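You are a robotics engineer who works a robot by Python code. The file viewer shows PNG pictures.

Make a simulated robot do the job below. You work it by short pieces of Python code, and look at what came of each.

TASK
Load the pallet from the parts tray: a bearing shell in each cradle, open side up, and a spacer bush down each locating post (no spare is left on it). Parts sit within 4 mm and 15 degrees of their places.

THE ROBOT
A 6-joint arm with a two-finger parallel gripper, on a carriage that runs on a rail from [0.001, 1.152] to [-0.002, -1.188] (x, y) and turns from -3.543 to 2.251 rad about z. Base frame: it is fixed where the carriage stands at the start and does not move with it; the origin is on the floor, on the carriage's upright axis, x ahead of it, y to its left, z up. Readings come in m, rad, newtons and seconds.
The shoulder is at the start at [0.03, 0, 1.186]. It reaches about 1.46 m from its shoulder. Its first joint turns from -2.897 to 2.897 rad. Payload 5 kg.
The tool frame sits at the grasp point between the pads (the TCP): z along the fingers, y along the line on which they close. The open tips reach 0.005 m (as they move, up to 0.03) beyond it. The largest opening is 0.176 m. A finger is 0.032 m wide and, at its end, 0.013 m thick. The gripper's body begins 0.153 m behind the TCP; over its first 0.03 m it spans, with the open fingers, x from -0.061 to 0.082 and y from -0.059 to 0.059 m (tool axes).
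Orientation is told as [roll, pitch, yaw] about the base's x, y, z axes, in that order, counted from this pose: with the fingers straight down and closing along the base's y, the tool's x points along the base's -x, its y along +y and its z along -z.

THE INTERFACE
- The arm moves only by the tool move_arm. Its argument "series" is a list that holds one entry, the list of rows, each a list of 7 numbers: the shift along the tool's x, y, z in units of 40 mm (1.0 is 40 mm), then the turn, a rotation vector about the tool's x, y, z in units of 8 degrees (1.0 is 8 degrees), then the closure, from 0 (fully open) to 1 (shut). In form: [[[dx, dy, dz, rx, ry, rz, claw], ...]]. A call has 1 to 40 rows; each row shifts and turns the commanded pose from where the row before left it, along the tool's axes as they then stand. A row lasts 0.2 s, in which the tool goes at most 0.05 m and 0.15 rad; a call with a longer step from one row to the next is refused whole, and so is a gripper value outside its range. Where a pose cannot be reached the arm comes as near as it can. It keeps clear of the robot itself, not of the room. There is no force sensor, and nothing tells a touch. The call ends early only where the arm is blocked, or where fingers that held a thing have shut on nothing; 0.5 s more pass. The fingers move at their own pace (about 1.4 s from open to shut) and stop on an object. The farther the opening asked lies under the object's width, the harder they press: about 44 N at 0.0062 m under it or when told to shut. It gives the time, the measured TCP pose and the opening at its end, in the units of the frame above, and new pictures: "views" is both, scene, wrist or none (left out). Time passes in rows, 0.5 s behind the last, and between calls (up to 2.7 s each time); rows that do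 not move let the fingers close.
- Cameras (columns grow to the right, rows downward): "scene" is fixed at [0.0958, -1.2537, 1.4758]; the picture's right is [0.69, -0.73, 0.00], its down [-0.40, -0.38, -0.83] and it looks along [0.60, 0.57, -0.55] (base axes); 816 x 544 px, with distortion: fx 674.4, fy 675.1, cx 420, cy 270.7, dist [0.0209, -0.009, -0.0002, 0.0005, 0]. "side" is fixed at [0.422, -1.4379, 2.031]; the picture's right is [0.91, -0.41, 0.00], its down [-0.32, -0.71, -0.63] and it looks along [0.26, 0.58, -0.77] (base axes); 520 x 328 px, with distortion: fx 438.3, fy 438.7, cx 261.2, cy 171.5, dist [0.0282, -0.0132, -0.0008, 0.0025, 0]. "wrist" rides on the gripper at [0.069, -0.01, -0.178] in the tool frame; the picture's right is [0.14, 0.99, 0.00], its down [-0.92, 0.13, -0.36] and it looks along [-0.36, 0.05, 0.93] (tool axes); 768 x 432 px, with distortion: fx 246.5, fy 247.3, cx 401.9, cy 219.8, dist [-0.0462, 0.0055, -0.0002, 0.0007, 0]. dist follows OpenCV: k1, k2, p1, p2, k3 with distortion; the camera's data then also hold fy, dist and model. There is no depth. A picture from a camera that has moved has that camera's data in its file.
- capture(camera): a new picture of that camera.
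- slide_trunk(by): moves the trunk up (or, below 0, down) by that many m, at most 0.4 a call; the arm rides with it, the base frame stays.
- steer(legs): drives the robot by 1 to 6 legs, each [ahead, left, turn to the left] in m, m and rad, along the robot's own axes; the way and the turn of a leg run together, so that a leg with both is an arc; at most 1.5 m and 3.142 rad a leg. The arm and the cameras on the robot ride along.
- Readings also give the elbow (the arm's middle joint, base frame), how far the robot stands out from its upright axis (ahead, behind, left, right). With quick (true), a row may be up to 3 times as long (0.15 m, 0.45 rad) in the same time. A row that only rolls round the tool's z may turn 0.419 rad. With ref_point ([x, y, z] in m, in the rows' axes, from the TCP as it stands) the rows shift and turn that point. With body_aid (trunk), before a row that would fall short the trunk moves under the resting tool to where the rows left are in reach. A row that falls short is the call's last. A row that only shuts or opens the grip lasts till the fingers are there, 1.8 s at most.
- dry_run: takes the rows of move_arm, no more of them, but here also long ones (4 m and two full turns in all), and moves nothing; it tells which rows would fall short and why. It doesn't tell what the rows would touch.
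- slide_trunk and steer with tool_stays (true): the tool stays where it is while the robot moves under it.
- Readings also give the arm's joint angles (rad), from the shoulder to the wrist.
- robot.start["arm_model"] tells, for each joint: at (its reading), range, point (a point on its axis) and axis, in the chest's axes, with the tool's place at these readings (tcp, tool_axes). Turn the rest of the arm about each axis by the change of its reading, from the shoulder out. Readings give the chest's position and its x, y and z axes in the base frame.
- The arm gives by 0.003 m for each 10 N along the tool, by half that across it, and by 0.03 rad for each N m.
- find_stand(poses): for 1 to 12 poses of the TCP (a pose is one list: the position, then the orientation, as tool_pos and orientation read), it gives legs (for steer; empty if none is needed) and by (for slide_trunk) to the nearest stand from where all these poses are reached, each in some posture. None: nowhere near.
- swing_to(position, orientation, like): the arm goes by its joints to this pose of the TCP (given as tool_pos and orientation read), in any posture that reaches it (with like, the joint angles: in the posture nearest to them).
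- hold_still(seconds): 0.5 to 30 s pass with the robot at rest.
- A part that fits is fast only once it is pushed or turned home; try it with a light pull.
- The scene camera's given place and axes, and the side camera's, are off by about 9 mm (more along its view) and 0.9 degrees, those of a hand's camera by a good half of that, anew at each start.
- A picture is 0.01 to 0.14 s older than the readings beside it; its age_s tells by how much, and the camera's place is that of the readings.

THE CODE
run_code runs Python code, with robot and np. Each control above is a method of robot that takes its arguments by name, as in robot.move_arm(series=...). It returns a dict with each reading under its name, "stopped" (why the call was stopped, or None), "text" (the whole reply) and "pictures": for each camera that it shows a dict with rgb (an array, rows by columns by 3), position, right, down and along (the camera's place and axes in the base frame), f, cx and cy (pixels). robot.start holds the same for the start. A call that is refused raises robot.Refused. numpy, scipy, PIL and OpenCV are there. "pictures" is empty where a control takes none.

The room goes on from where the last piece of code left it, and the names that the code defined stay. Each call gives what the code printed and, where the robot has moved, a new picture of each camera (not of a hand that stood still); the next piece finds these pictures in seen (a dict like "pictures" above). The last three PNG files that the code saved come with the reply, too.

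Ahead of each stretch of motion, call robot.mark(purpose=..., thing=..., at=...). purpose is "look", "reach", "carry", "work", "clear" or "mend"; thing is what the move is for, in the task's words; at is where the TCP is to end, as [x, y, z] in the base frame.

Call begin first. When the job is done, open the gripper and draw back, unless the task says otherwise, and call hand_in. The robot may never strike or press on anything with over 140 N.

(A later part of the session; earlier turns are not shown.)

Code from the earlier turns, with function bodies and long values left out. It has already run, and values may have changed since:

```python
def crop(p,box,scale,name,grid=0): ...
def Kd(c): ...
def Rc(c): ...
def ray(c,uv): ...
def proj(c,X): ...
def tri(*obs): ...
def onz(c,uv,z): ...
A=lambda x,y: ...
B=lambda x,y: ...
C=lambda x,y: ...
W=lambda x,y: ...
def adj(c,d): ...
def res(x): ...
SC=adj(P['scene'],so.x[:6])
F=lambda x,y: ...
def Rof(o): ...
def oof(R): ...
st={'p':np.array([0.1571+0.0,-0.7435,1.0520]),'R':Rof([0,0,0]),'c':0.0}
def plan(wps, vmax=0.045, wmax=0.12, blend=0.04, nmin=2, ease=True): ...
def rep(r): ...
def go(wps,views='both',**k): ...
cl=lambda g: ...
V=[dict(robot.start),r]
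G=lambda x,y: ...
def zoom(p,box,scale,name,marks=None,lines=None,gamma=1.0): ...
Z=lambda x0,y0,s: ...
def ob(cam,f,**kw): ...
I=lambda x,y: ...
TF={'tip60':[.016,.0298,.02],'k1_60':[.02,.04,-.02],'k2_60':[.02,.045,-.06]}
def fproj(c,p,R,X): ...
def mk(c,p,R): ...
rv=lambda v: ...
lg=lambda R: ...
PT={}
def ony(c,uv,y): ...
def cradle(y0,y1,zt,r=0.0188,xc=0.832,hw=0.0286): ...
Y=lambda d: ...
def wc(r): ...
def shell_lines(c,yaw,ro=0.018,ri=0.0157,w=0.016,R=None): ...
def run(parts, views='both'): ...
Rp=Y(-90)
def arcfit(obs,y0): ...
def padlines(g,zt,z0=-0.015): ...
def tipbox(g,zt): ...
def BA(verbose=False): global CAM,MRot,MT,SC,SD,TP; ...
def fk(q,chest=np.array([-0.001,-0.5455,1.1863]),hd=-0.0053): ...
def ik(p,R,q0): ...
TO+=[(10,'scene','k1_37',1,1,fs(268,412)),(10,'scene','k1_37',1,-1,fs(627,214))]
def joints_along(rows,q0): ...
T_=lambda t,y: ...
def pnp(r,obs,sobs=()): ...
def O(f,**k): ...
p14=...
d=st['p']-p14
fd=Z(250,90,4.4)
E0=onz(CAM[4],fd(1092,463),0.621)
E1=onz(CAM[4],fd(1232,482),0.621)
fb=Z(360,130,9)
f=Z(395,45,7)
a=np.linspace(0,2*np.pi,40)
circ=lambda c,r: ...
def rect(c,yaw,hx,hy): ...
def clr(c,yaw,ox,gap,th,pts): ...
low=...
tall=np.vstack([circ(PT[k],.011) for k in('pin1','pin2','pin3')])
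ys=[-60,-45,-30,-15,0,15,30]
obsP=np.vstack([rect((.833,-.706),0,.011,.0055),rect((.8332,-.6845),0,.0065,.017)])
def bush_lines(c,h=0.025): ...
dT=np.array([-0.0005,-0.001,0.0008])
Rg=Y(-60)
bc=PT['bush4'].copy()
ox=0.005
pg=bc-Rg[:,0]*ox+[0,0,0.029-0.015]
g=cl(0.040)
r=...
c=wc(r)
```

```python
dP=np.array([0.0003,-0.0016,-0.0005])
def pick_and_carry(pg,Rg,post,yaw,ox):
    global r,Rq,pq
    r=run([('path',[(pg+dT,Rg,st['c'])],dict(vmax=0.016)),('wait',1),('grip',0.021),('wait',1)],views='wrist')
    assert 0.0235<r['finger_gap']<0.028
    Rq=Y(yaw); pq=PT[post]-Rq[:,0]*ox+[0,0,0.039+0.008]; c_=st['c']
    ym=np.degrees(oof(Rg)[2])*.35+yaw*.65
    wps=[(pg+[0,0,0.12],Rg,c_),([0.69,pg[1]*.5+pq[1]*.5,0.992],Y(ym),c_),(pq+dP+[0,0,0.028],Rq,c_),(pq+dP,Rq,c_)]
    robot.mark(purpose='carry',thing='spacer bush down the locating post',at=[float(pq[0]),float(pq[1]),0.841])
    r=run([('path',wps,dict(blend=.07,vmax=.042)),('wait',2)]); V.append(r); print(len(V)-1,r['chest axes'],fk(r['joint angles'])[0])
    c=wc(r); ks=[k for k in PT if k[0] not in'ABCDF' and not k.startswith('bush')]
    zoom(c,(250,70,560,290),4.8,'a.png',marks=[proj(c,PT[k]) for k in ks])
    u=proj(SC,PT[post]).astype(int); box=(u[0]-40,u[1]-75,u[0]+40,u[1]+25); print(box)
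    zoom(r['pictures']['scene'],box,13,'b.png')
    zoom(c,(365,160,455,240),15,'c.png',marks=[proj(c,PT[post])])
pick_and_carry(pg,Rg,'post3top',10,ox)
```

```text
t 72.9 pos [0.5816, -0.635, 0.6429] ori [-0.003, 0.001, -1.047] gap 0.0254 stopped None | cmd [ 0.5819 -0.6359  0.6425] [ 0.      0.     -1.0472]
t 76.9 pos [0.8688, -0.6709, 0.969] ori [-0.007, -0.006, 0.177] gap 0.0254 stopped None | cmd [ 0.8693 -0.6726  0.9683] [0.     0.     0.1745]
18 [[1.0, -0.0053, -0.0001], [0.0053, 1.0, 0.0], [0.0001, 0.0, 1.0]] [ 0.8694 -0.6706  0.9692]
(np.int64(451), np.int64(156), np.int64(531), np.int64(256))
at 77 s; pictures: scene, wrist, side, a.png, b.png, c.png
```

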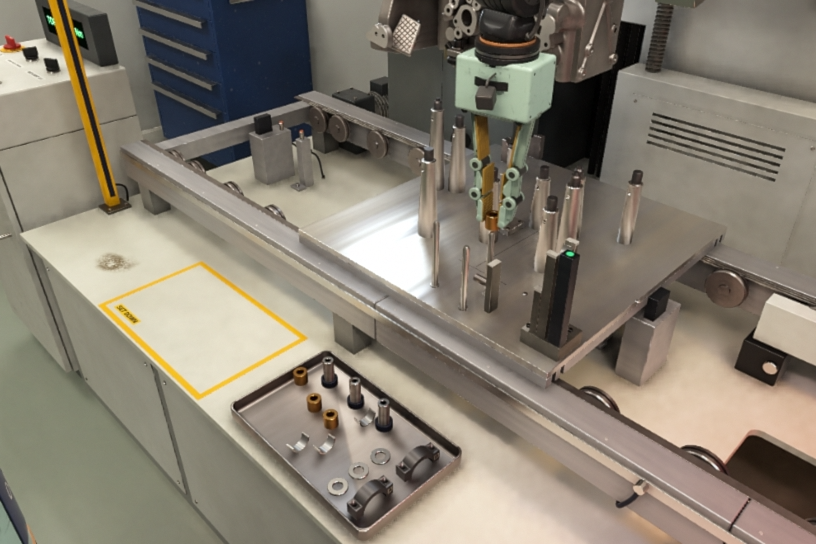

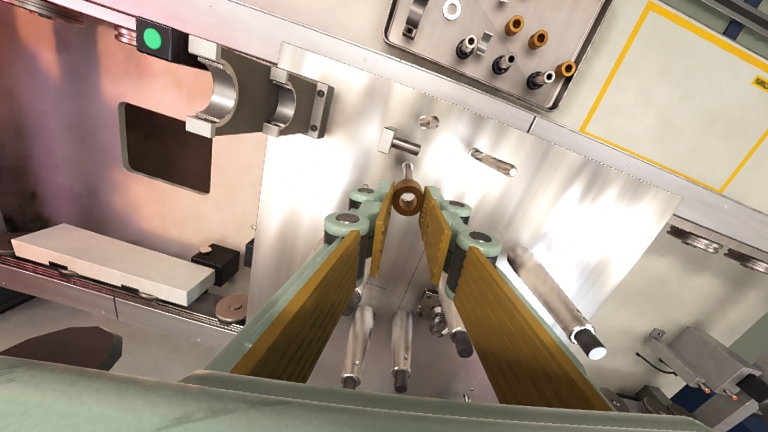

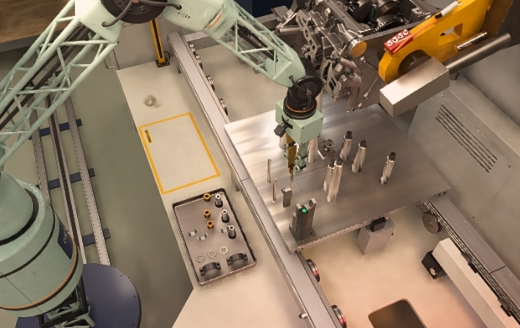

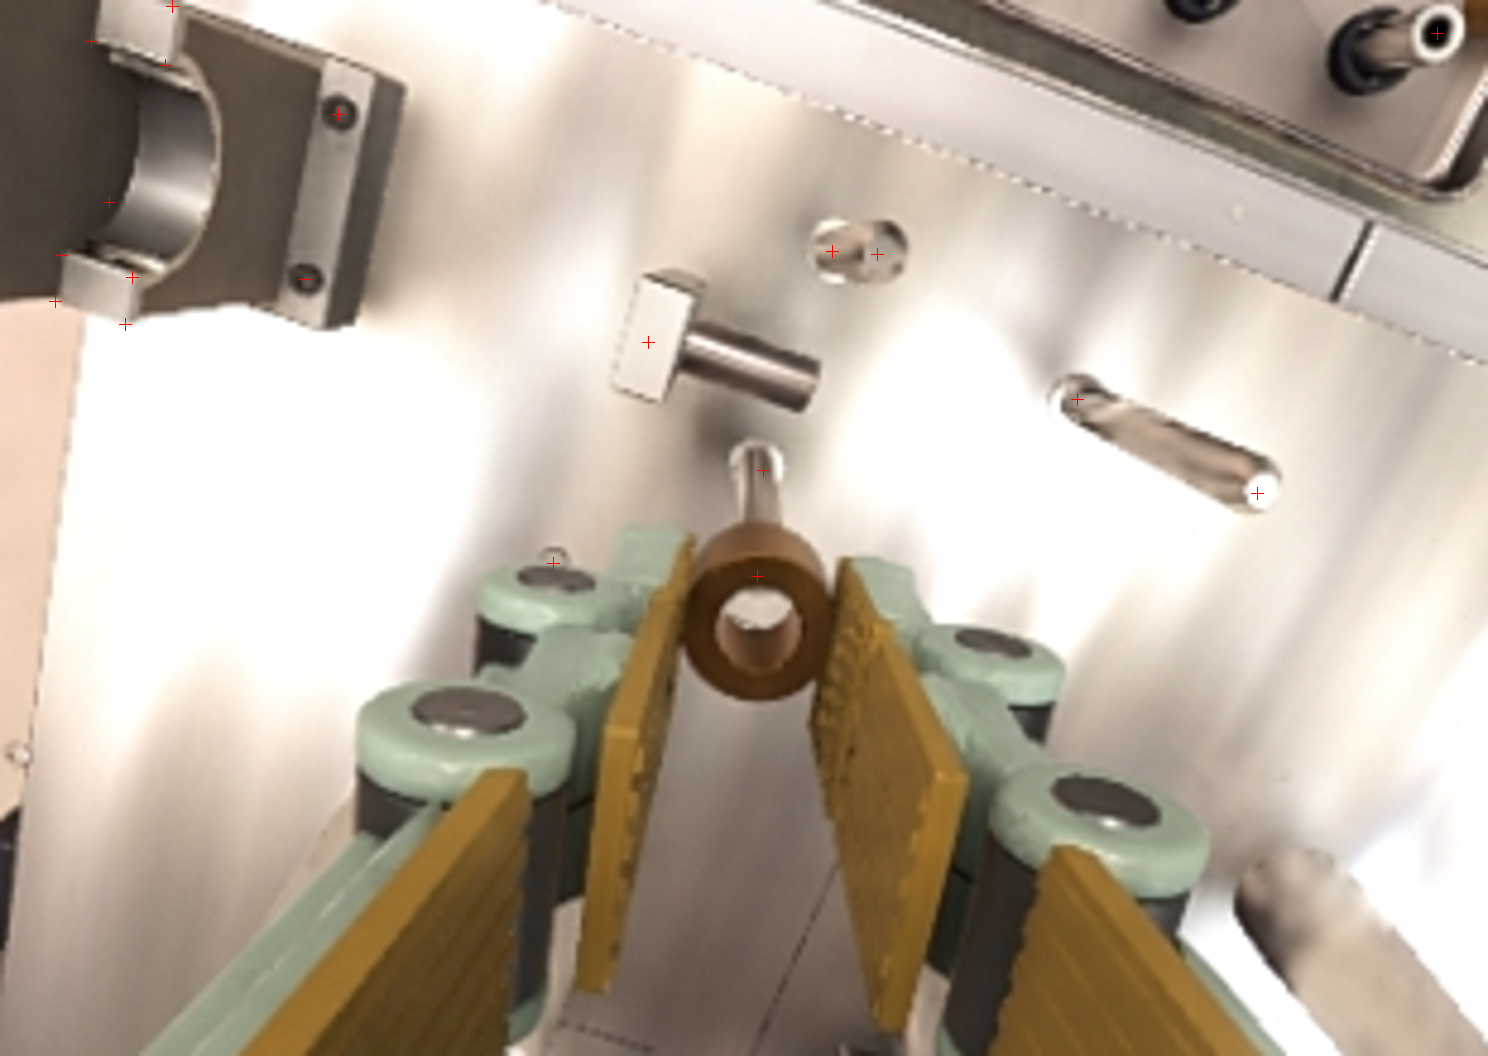

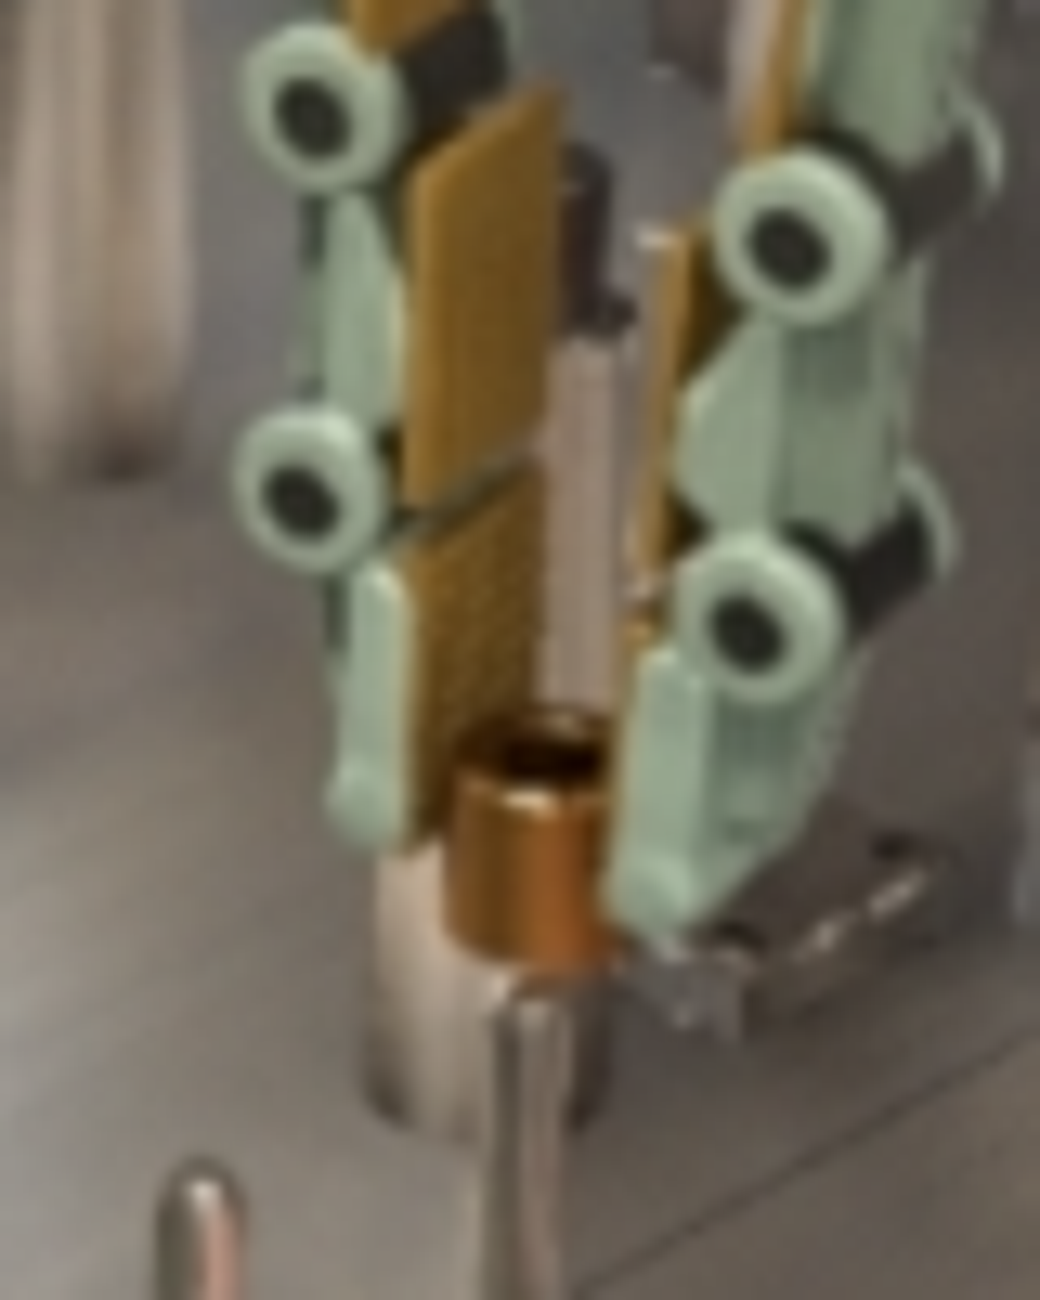

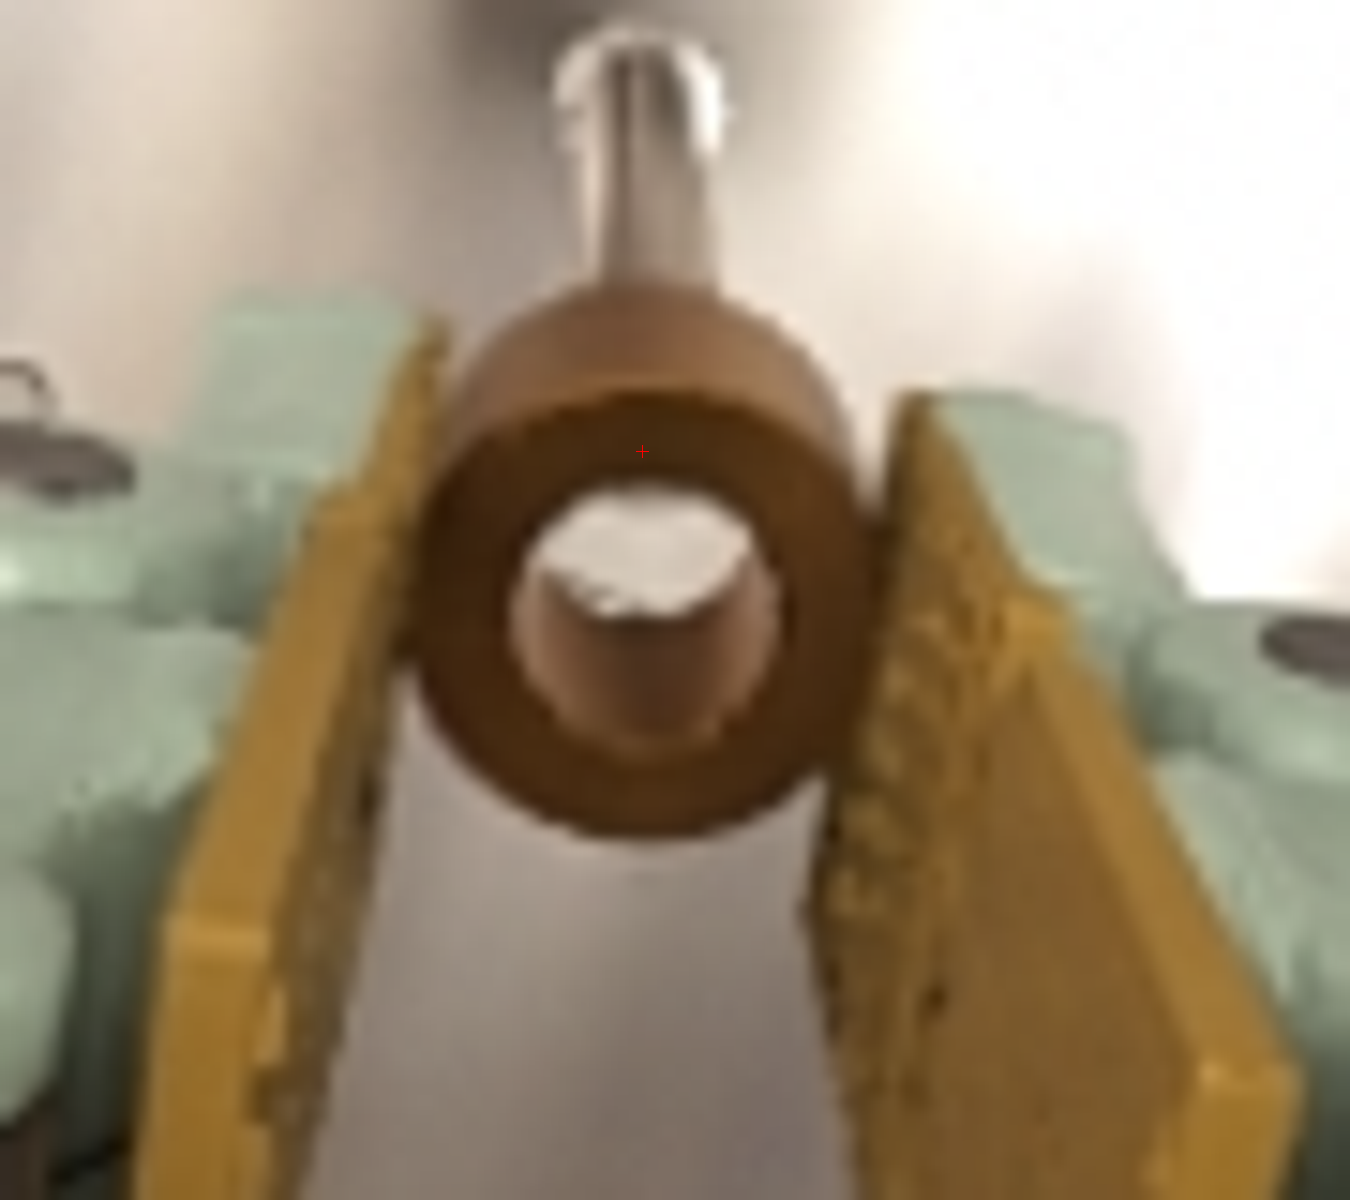

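```python
fa=Z(250,70,4.8);fc=Z(365,160,15);fs=Z(451,156,13)
TF.update(k1_25=[.017,.030,-.016],k2_25=[.017,.031,-.066])
i=18
ob(i,fa,bolt=(340,111),bolt3=(305,278),blk=(652,340),post1top=(1262,490),post2top=(882,252),pin1=(1438,32),post1bot=(1076,399),dimple=(554,561),lh=(60,298),le=(68,252))
TO+=[(i,'scene','k1_25',1,1,fs(299,500)),(i,'scene','k1_25',1,-1,fs(748,633)),(i,'scene','k2_25',1,1,fs(312,117)),(i,'scene','k2_25',1,-1,fs(790,248)),(i,'w','k1_25',1,1,fa(994,642)),(i,'w','k1_25',1,-1,fa(556,578)),(i,'w','k2_25',1,1,fa(1106,802)),(i,'w','k2_25',1,-1,fa(469,711))]
w=V[i]['pictures']['wrist']; m=(w['rgb'][...,1].astype(int)-w['rgb'][...,0]>70)[:100,:250]; yy,xx=np.nonzero(m); ob(i,I,green=(xx.mean(),yy.mean()))
fq=Z(340,140,9); ob(17,fq,bush4=(614,473),w1=(526,859))
BA(); p,R=TP[i]; cT=mk(CAM[i],MT,MRot); print(p,oof(R))
bt=onz(cT,fc(646,619),0.0146); print(bt,'tri',tri((CAM[i],fc(646,619)),(SC,fs(552,752))))
print('bush top',p+R@bt,'bottom',p+R@(bt+[0,0,.025]))
for k in('post1top','post1bot','post2top','post2bot','post3top'): print(k,PT[k])
print('p3 foot',onz(CAM[i],fc(640,108),0.8015),'collar d',np.linalg.norm(onz(CAM[i],fc(552,105),.8015)-onz(CAM[i],fc(728,110),.8015)))
```

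```text
cost 168.82485108023315 n 552
[[ 0.004   0.0096 -0.0069 -0.0046 -0.012   0.0128]
 [ 0.0012  0.0063 -0.0003 -0.0146  0.0055  0.008 ]
 [-0.0077 -0.0021  0.0054  0.0053 -0.0072 -0.0104]]
big [('scene', 'palletcorner', array([-1.3,  0.1])), (0, 'w1', array([0.1, 0.9])), (8, 'lb', array([-1.9, -0.6]))]
[ 0.8693 -0.6714  0.9694] [-0.0056 -0.0059  0.1775]
[ 0.0045 -0.0001  0.0146] tri (array([ 0.8648, -0.6722,  0.9553]), [array([ 0.2, -0.1]), array([ 0.1, -0. ])])
bush top [ 0.865  -0.6723  0.9547] bottom [ 0.8652 -0.6724  0.9297]
post1top [ 0.8183 -0.592   0.9281]
post1bot [ 0.8173 -0.5936  0.8035]
post2top [ 0.8032 -0.671   0.9217]
post2bot [ 0.8029 -0.6709  0.8016]
post3top [ 0.864  -0.6718  0.9219]
p3 foot [ 0.8644 -0.6717  0.8015] collar d 0.016094161271335426
at 77 s; pictures: none, as the robot has not moved
```

```python
def thread(p,corr):
    global r
    d=st['p']-p; xy=p[:2]+corr; c_=st['c']
    t=lambda z:np.r_[xy,z]+d
    r=run([('path',[(t(p[2]-0.006),Rq,c_),(t(p[2]-0.03),Rq,c_)],dict(vmax=0.011))],views='none'); print(r['chest axes'])
    assert abs(r['tool_pos'][2]-(p[2]-0.03))<0.003 and not r['stopped']
    r=run([('path',[(t(0.8432),Rq,c_)],dict(vmax=0.016)),('wait',1)]); print(r['chest axes'],fk(r['joint angles'])[0])
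    u=proj(SC,np.r_[xy,.81]).astype(int)
    zoom(r['pictures']['scene'],(u[0]-45,u[1]-70,u[0]+45,u[1]+25),13,'b.png')
    zoom(r['pictures']['wrist'],(330,110,490,290),8,'a.png')
thread(p,np.array([-0.0009,0.0005]))
```

```text
t 78.2 pos [0.8694, -0.6707, 0.9391] ori [-0.007, -0.004, 0.177] gap 0.0254 stopped None | cmd [ 0.8684 -0.6721  0.9383] [0.     0.     0.1745]
[[1.0, -0.0053, 0.0001], [0.0053, 1.0, 0.0], [-0.0001, 0.0, 1.0]]
t 80.2 pos [0.8683, -0.6708, 0.8436] ori [-0.007, -0.006, 0.177] gap 0.0254 stopped None | cmd [ 0.8684 -0.6721  0.8421] [0.     0.     0.1745]
[[1.0, -0.0053, 0.0], [0.0053, 1.0, 0.0], [0.0, 0.0, 1.0]] [ 0.8688 -0.6695  0.8428]
at 80 s; pictures: scene, wrist, side, b.png, a.png
```

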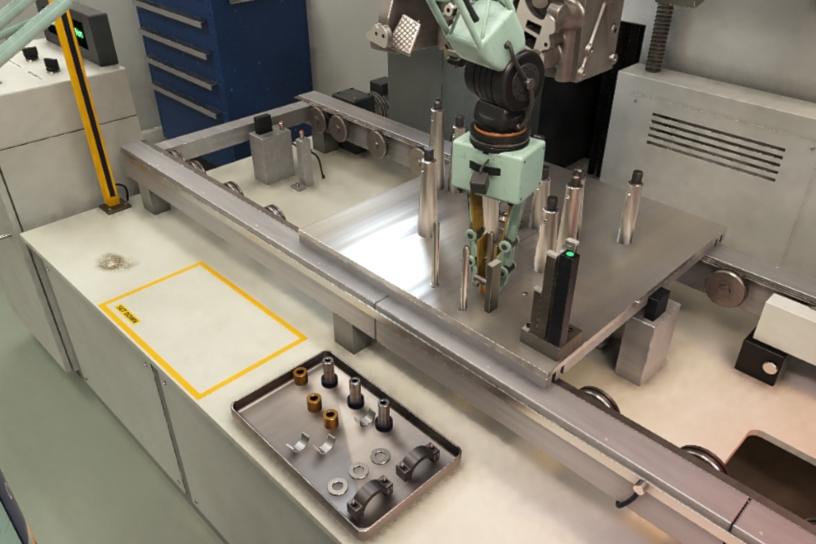

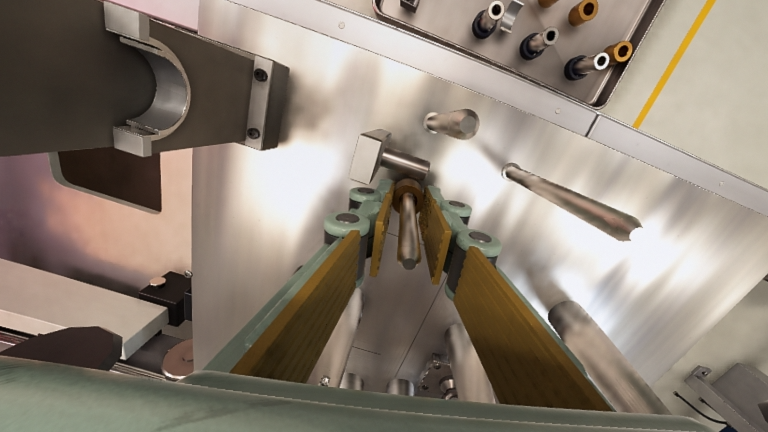

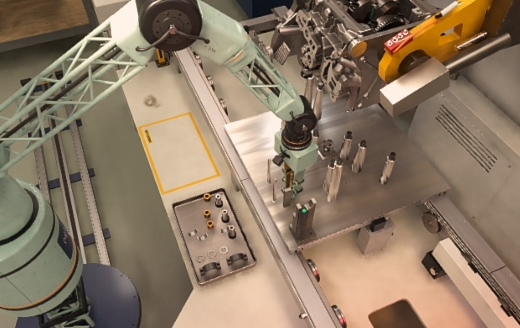

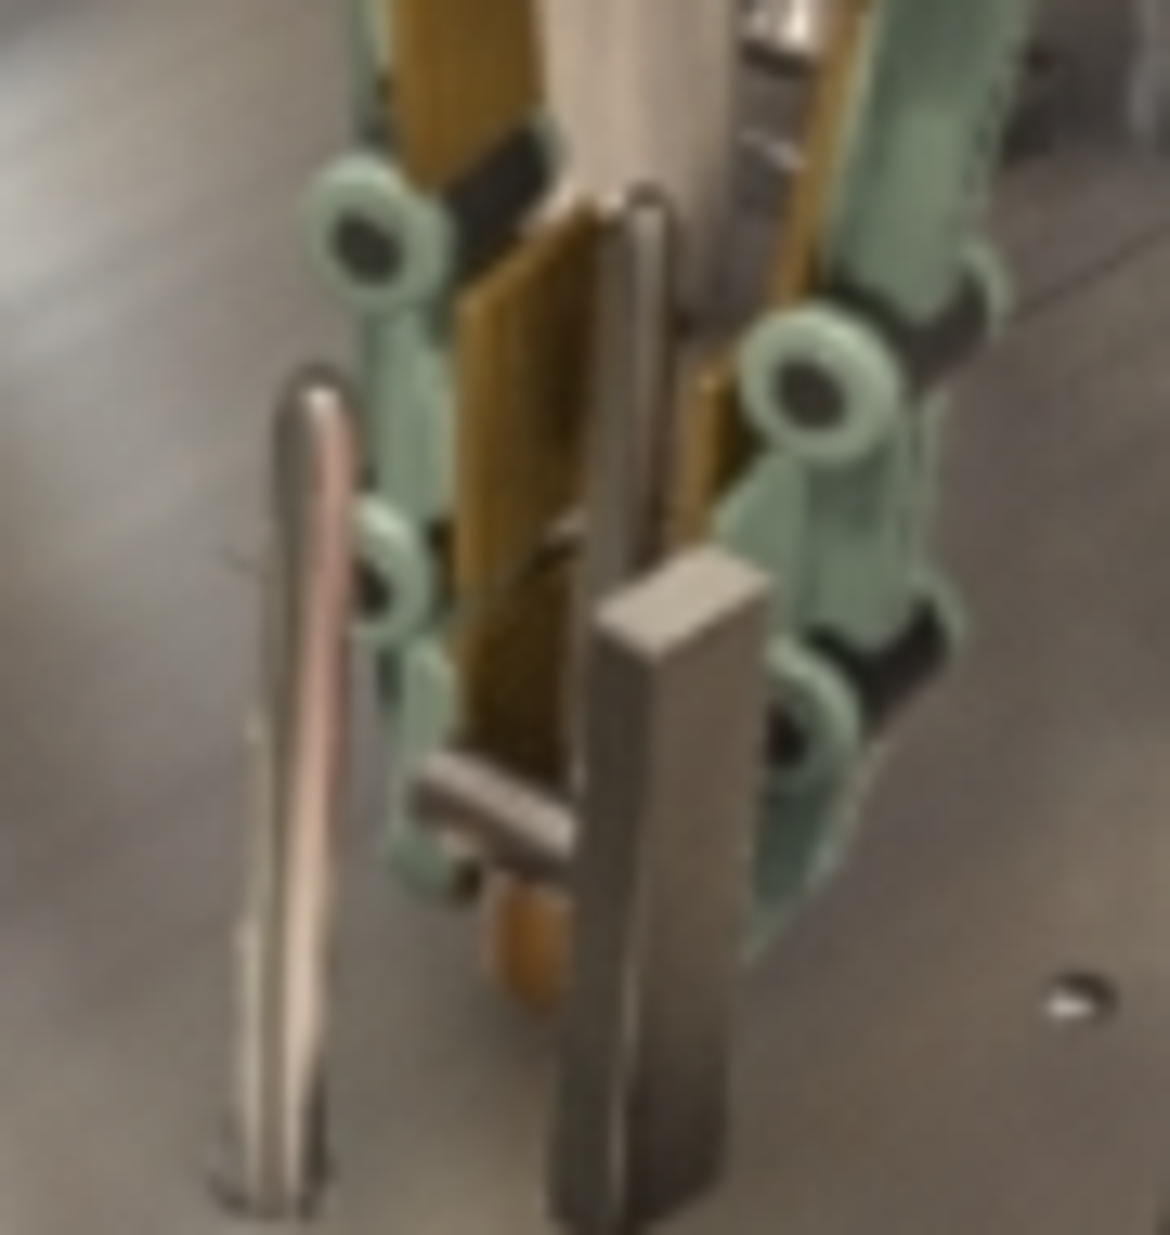

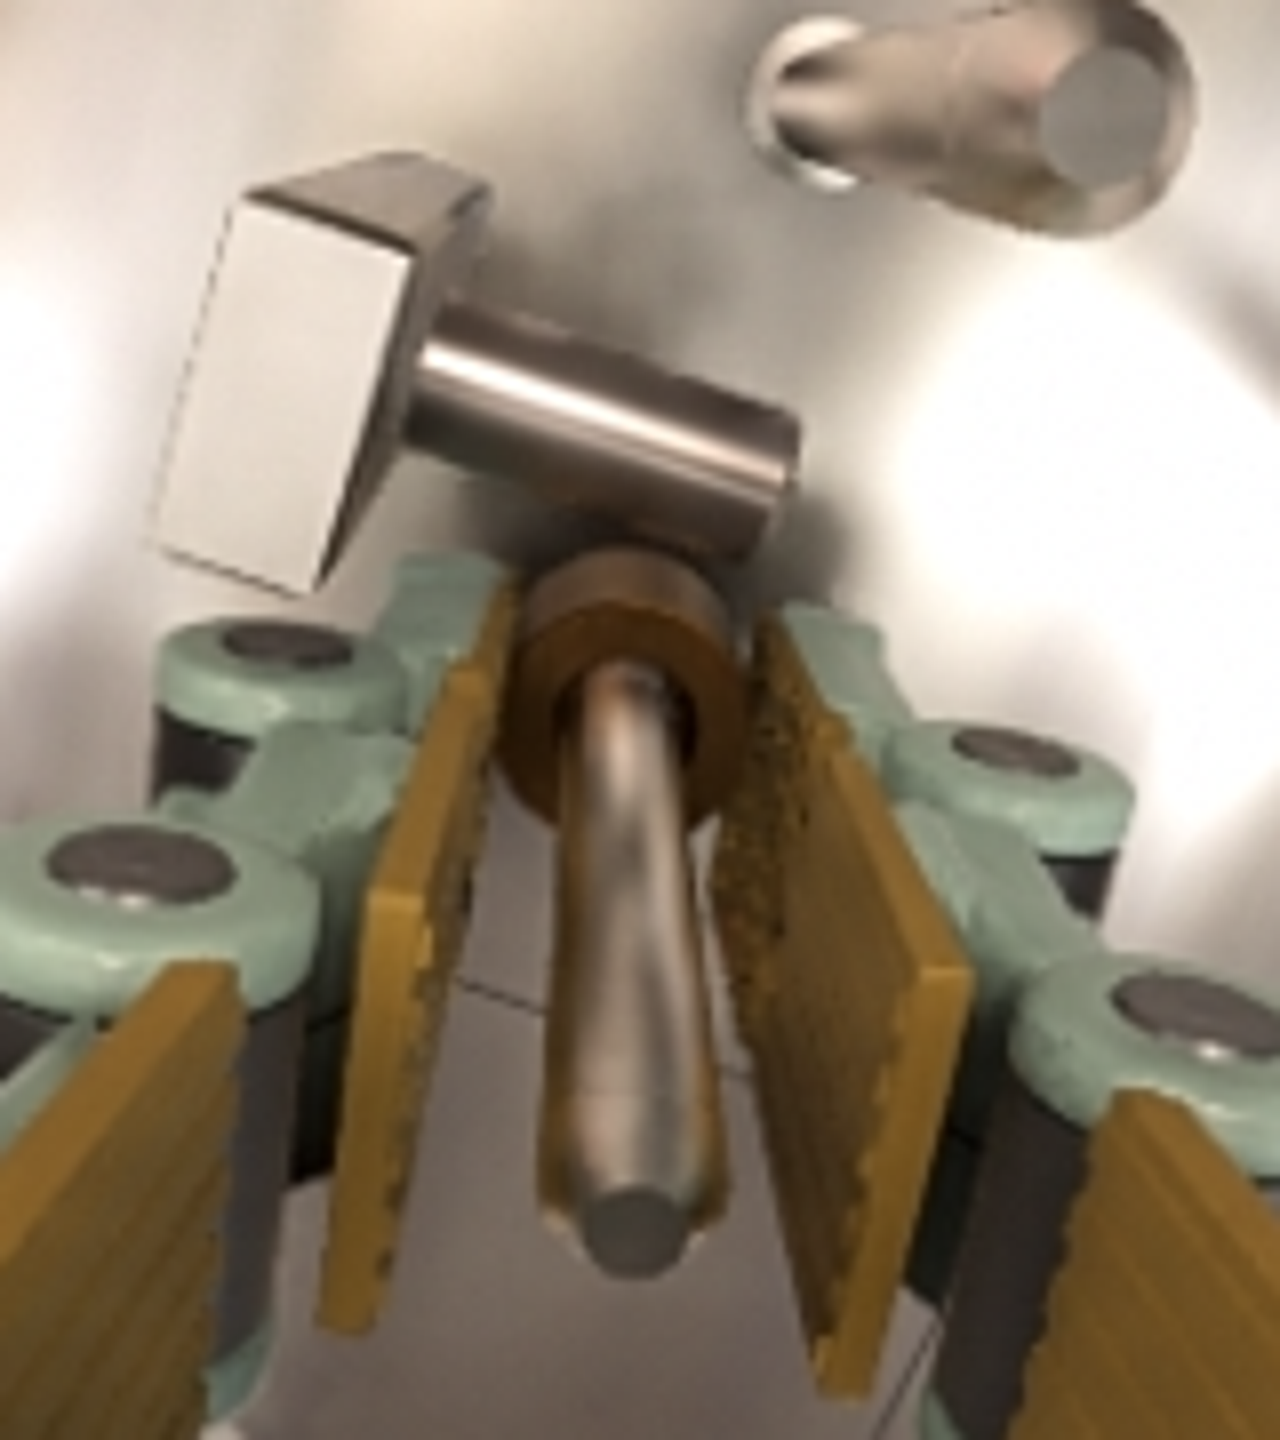

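```python
def release_and_reach(name,gone,ox_,yaws):
    global r,rup,Rg,pg,bc,ox
    p0=st['p'].copy(); g=cl(0.040)
    robot.mark(purpose='clear',thing='spacer bush on its post',at=[float(p0[0]),float(p0[1]),0.975])
    r=run([('grip',0.040)],views='none'); assert r['finger_gap']>0.035
    rup=run([('path',[([p0[0],p0[1],0.975],Rq,g)],dict(vmax=0.04))])
    zoom(rup['pictures']['wrist'],(330,90,560,280),6,'c.png')
    if name is None: return
    pts_=np.vstack([v for k,v in low.items() if k!=name and k not in gone])
    cs=[(round(min(clr(PT[name],y,ox_,.04,.018,pts_),clr(PT[name],y,ox_,.04,.031,tall)),1),y) for y in yaws]; print(cs)
    cc,y=max(cs); assert cc>4
    Rg=Y(y); bc=PT[name].copy(); ox=ox_; pg=bc-Rg[:,0]*ox+[0,0,0.029-0.015]
    robot.mark(purpose='reach',thing='spacer bush',at=[float(v) for v in pg])
    y0=np.degrees(oof(Rq)[2])
    r=run([('path',[([0.70,(p0[1]+pg[1])/2,0.98],Y(y0*.6+y*.4),g),(pg+dT+[0.008,-0.006,0.12],Rg,g),(pg+dT+[0,0,0.026],Rg,g)],dict(blend=.07,vmax=.045)),('wait',2)]); V.append(r)
    c=wc(r)
    zoom(c,(300,120,520,290),6,'a.png',lines=[proj(c,l) for l in bush_lines(bc)])
    zoom(r['pictures']['scene'],(415,210,600,370),7,'b.png')
release_and_reach('bush2',['bush4'],-0.005,[-45,-50,-55,-60,-65,-70,-75,-80,-90])
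```

```text
t 81.0 pos [0.8693, -0.6701, 0.8426] ori [0.0, -0.001, 0.177] gap 0.0392 stopped None | cmd [ 0.8684 -0.6721  0.8421] [0.     0.     0.1745]
t 82.5 pos [0.8674, -0.6707, 0.9755] ori [-0.001, -0.001, 0.177] gap 0.0392 stopped None | cmd [ 0.8684 -0.6721  0.975 ] [0.     0.     0.1745]
[(np.float64(4.1), -45), (np.float64(3.4), -50), (np.float64(4.2), -55), (np.float64(4.7), -60), (np.float64(4.7), -65), (np.float64(4.2), -70), (np.float64(3.2), -75), (np.float64(1.7), -80), (np.float64(1.3), -90)]
t 86.2 pos [0.5972, -0.5067, 0.6692] ori [-0.001, -0.001, -1.043] gap 0.0392 stopped None | cmd [ 0.5961 -0.5088  0.6688] [ 0.      0.     -1.0472]
at 86 s; pictures: scene, wrist, side, c.png, a.png, b.png
```

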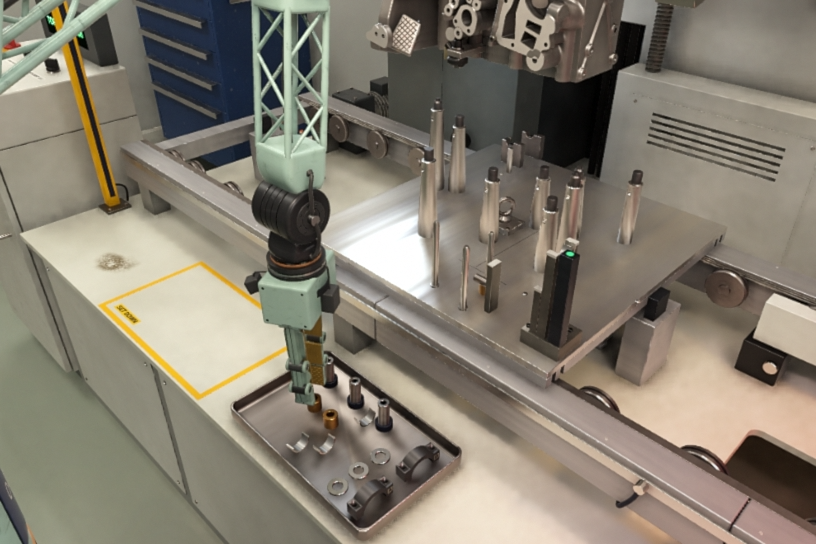

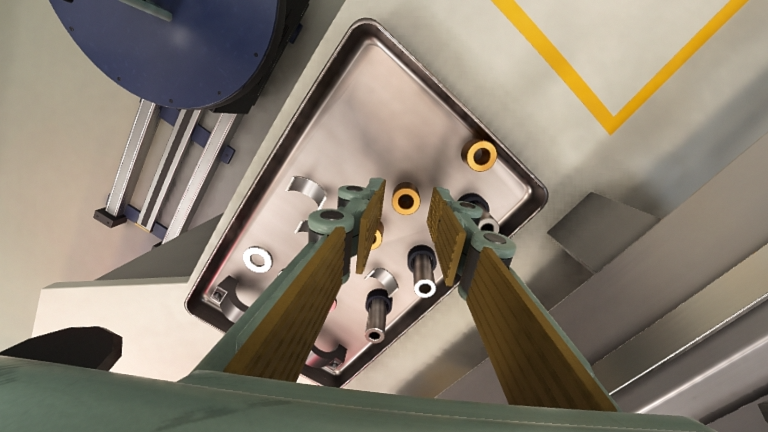

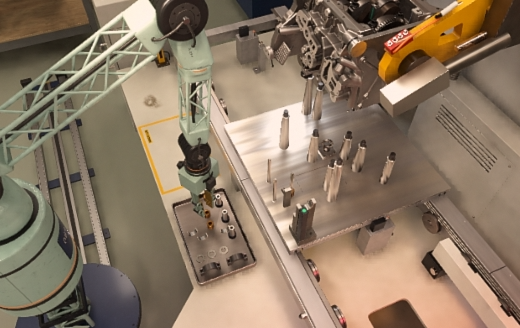

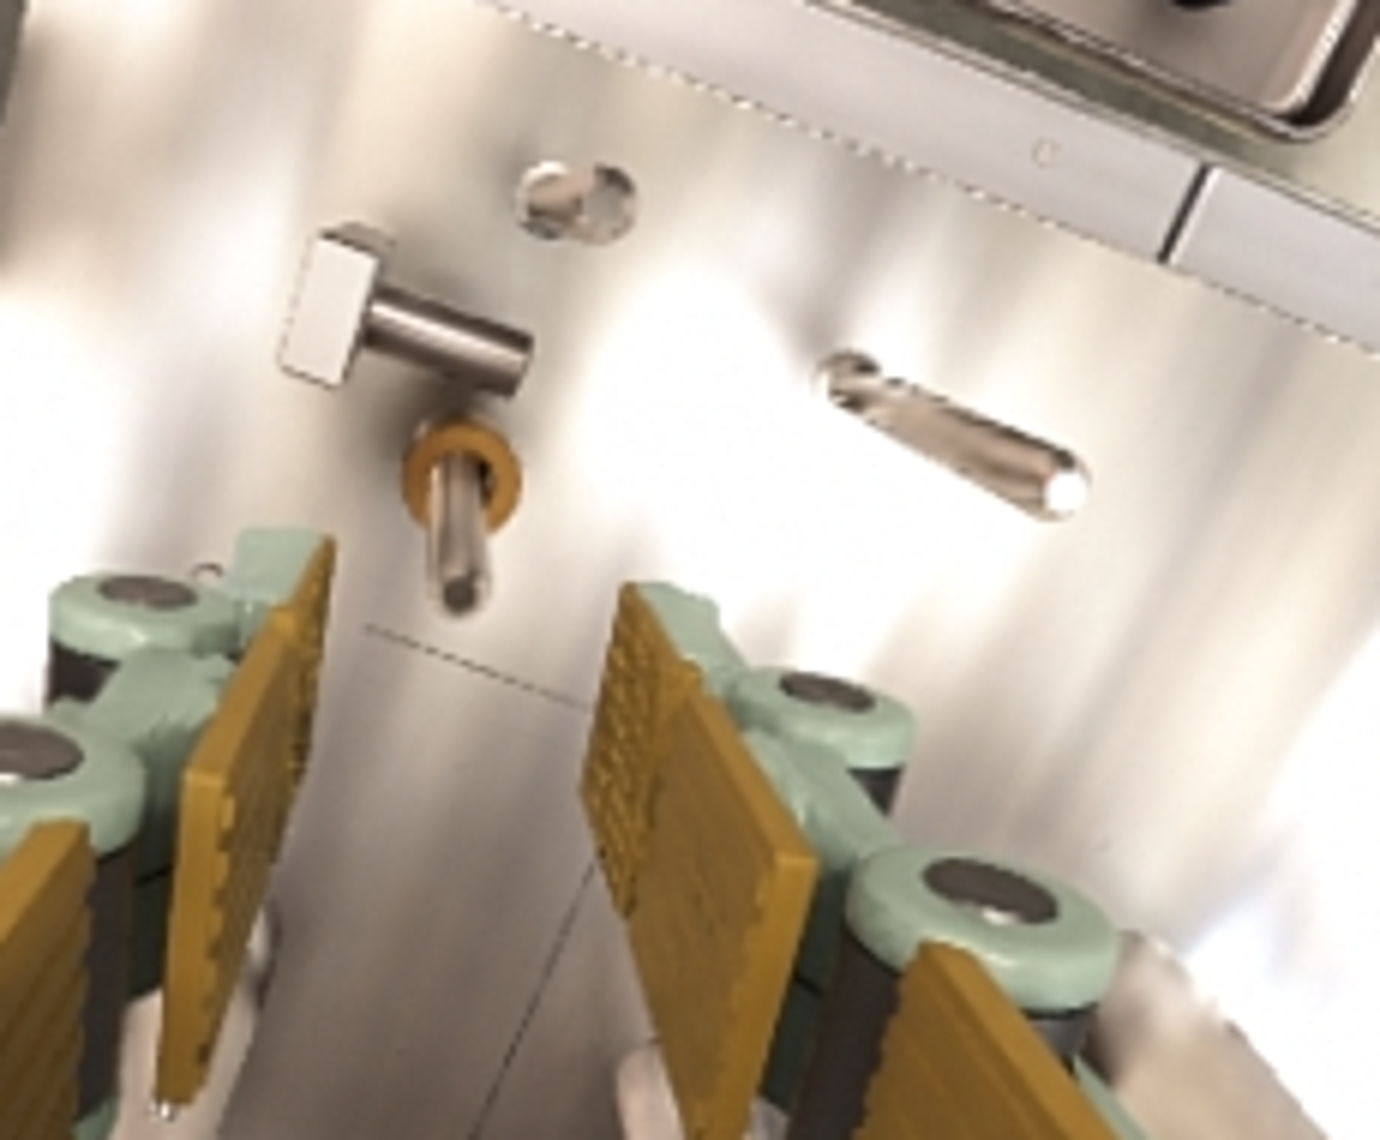

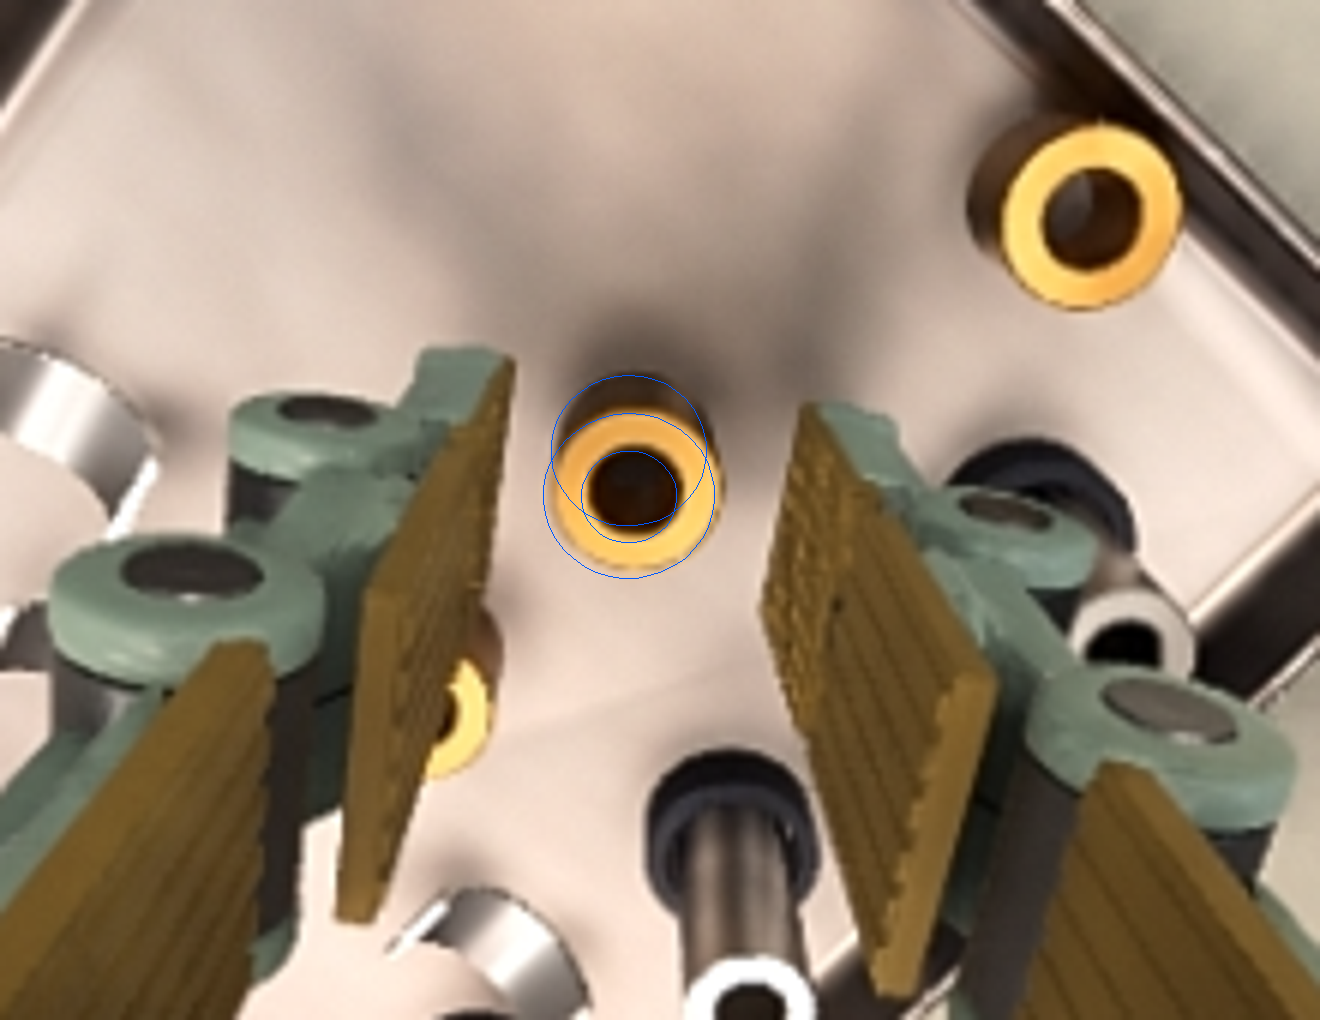

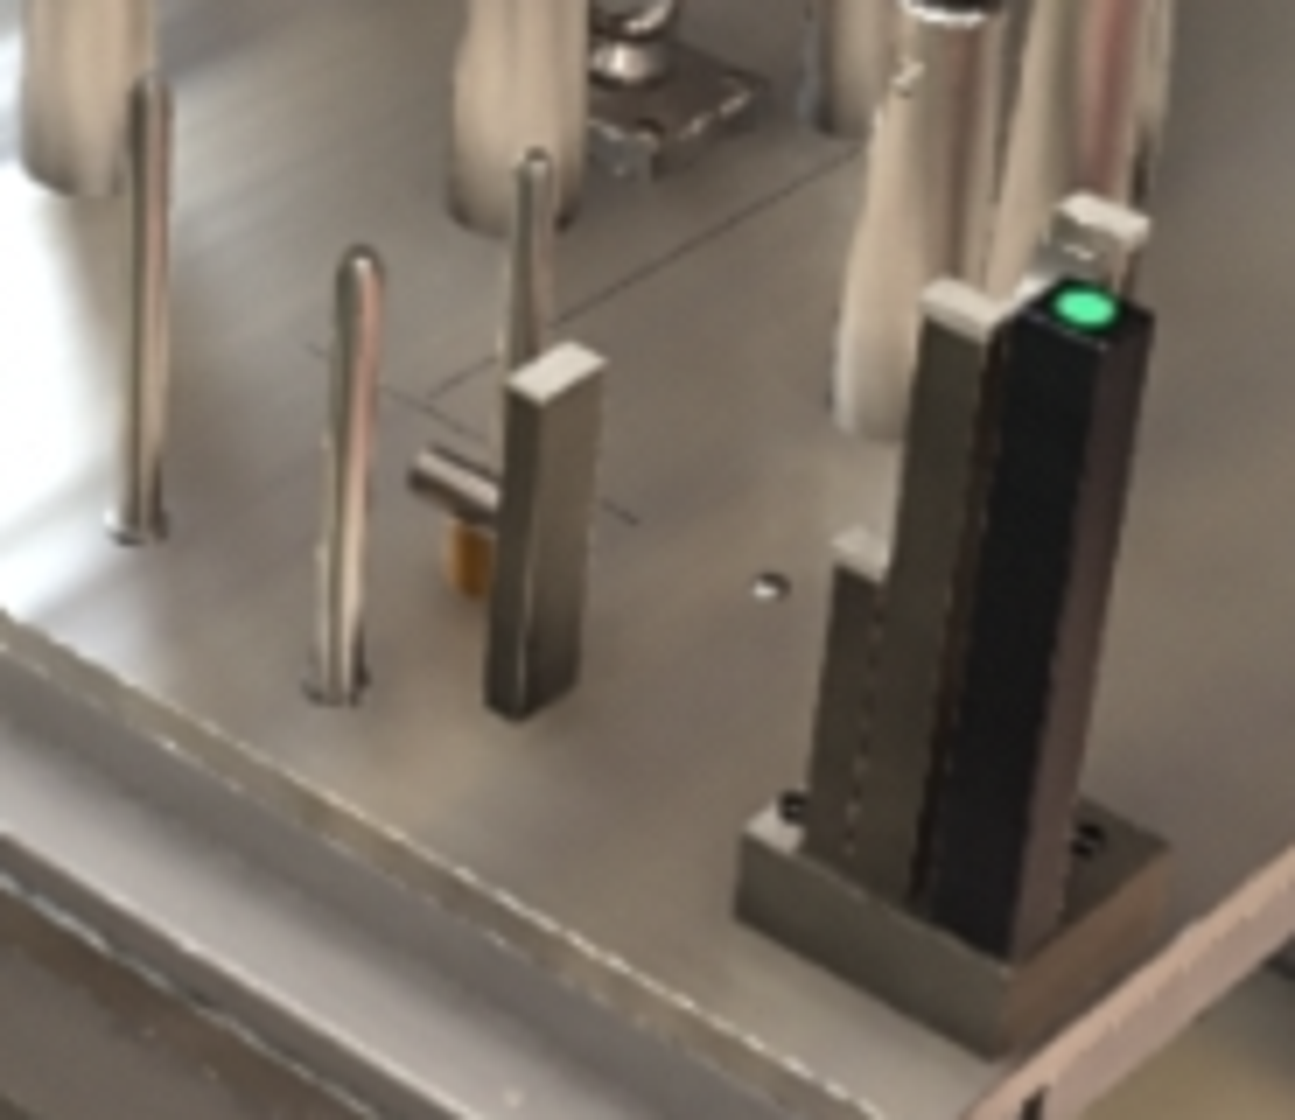

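```python
st['c']=cl(0.036)
pick_and_carry(pg,Rg,'post2top',-10,-0.0047)
```

```text
t 87.8 pos [0.5967, -0.507, 0.6431] ori [-0.003, 0.001, -1.043] gap 0.0259 stopped None | cmd [ 0.5961 -0.5088  0.6428] [ 0.      0.     -1.0472]
t 91.4 pos [0.7989, -0.6709, 0.9689] ori [0.002, -0.006, -0.174] gap 0.0259 stopped None | cmd [ 0.7988 -0.6718  0.9682] [ 0.      0.     -0.1745]
20 [[1.0, -0.0053, 0.0], [0.0053, 1.0, 0.0], [0.0, 0.0, 1.0]] [ 0.7998 -0.6696  0.9683]
(np.int64(426), np.int64(170), np.int64(506), np.int64(270))
at 91 s; pictures: scene, wrist, side, a.png, b.png, c.png
```

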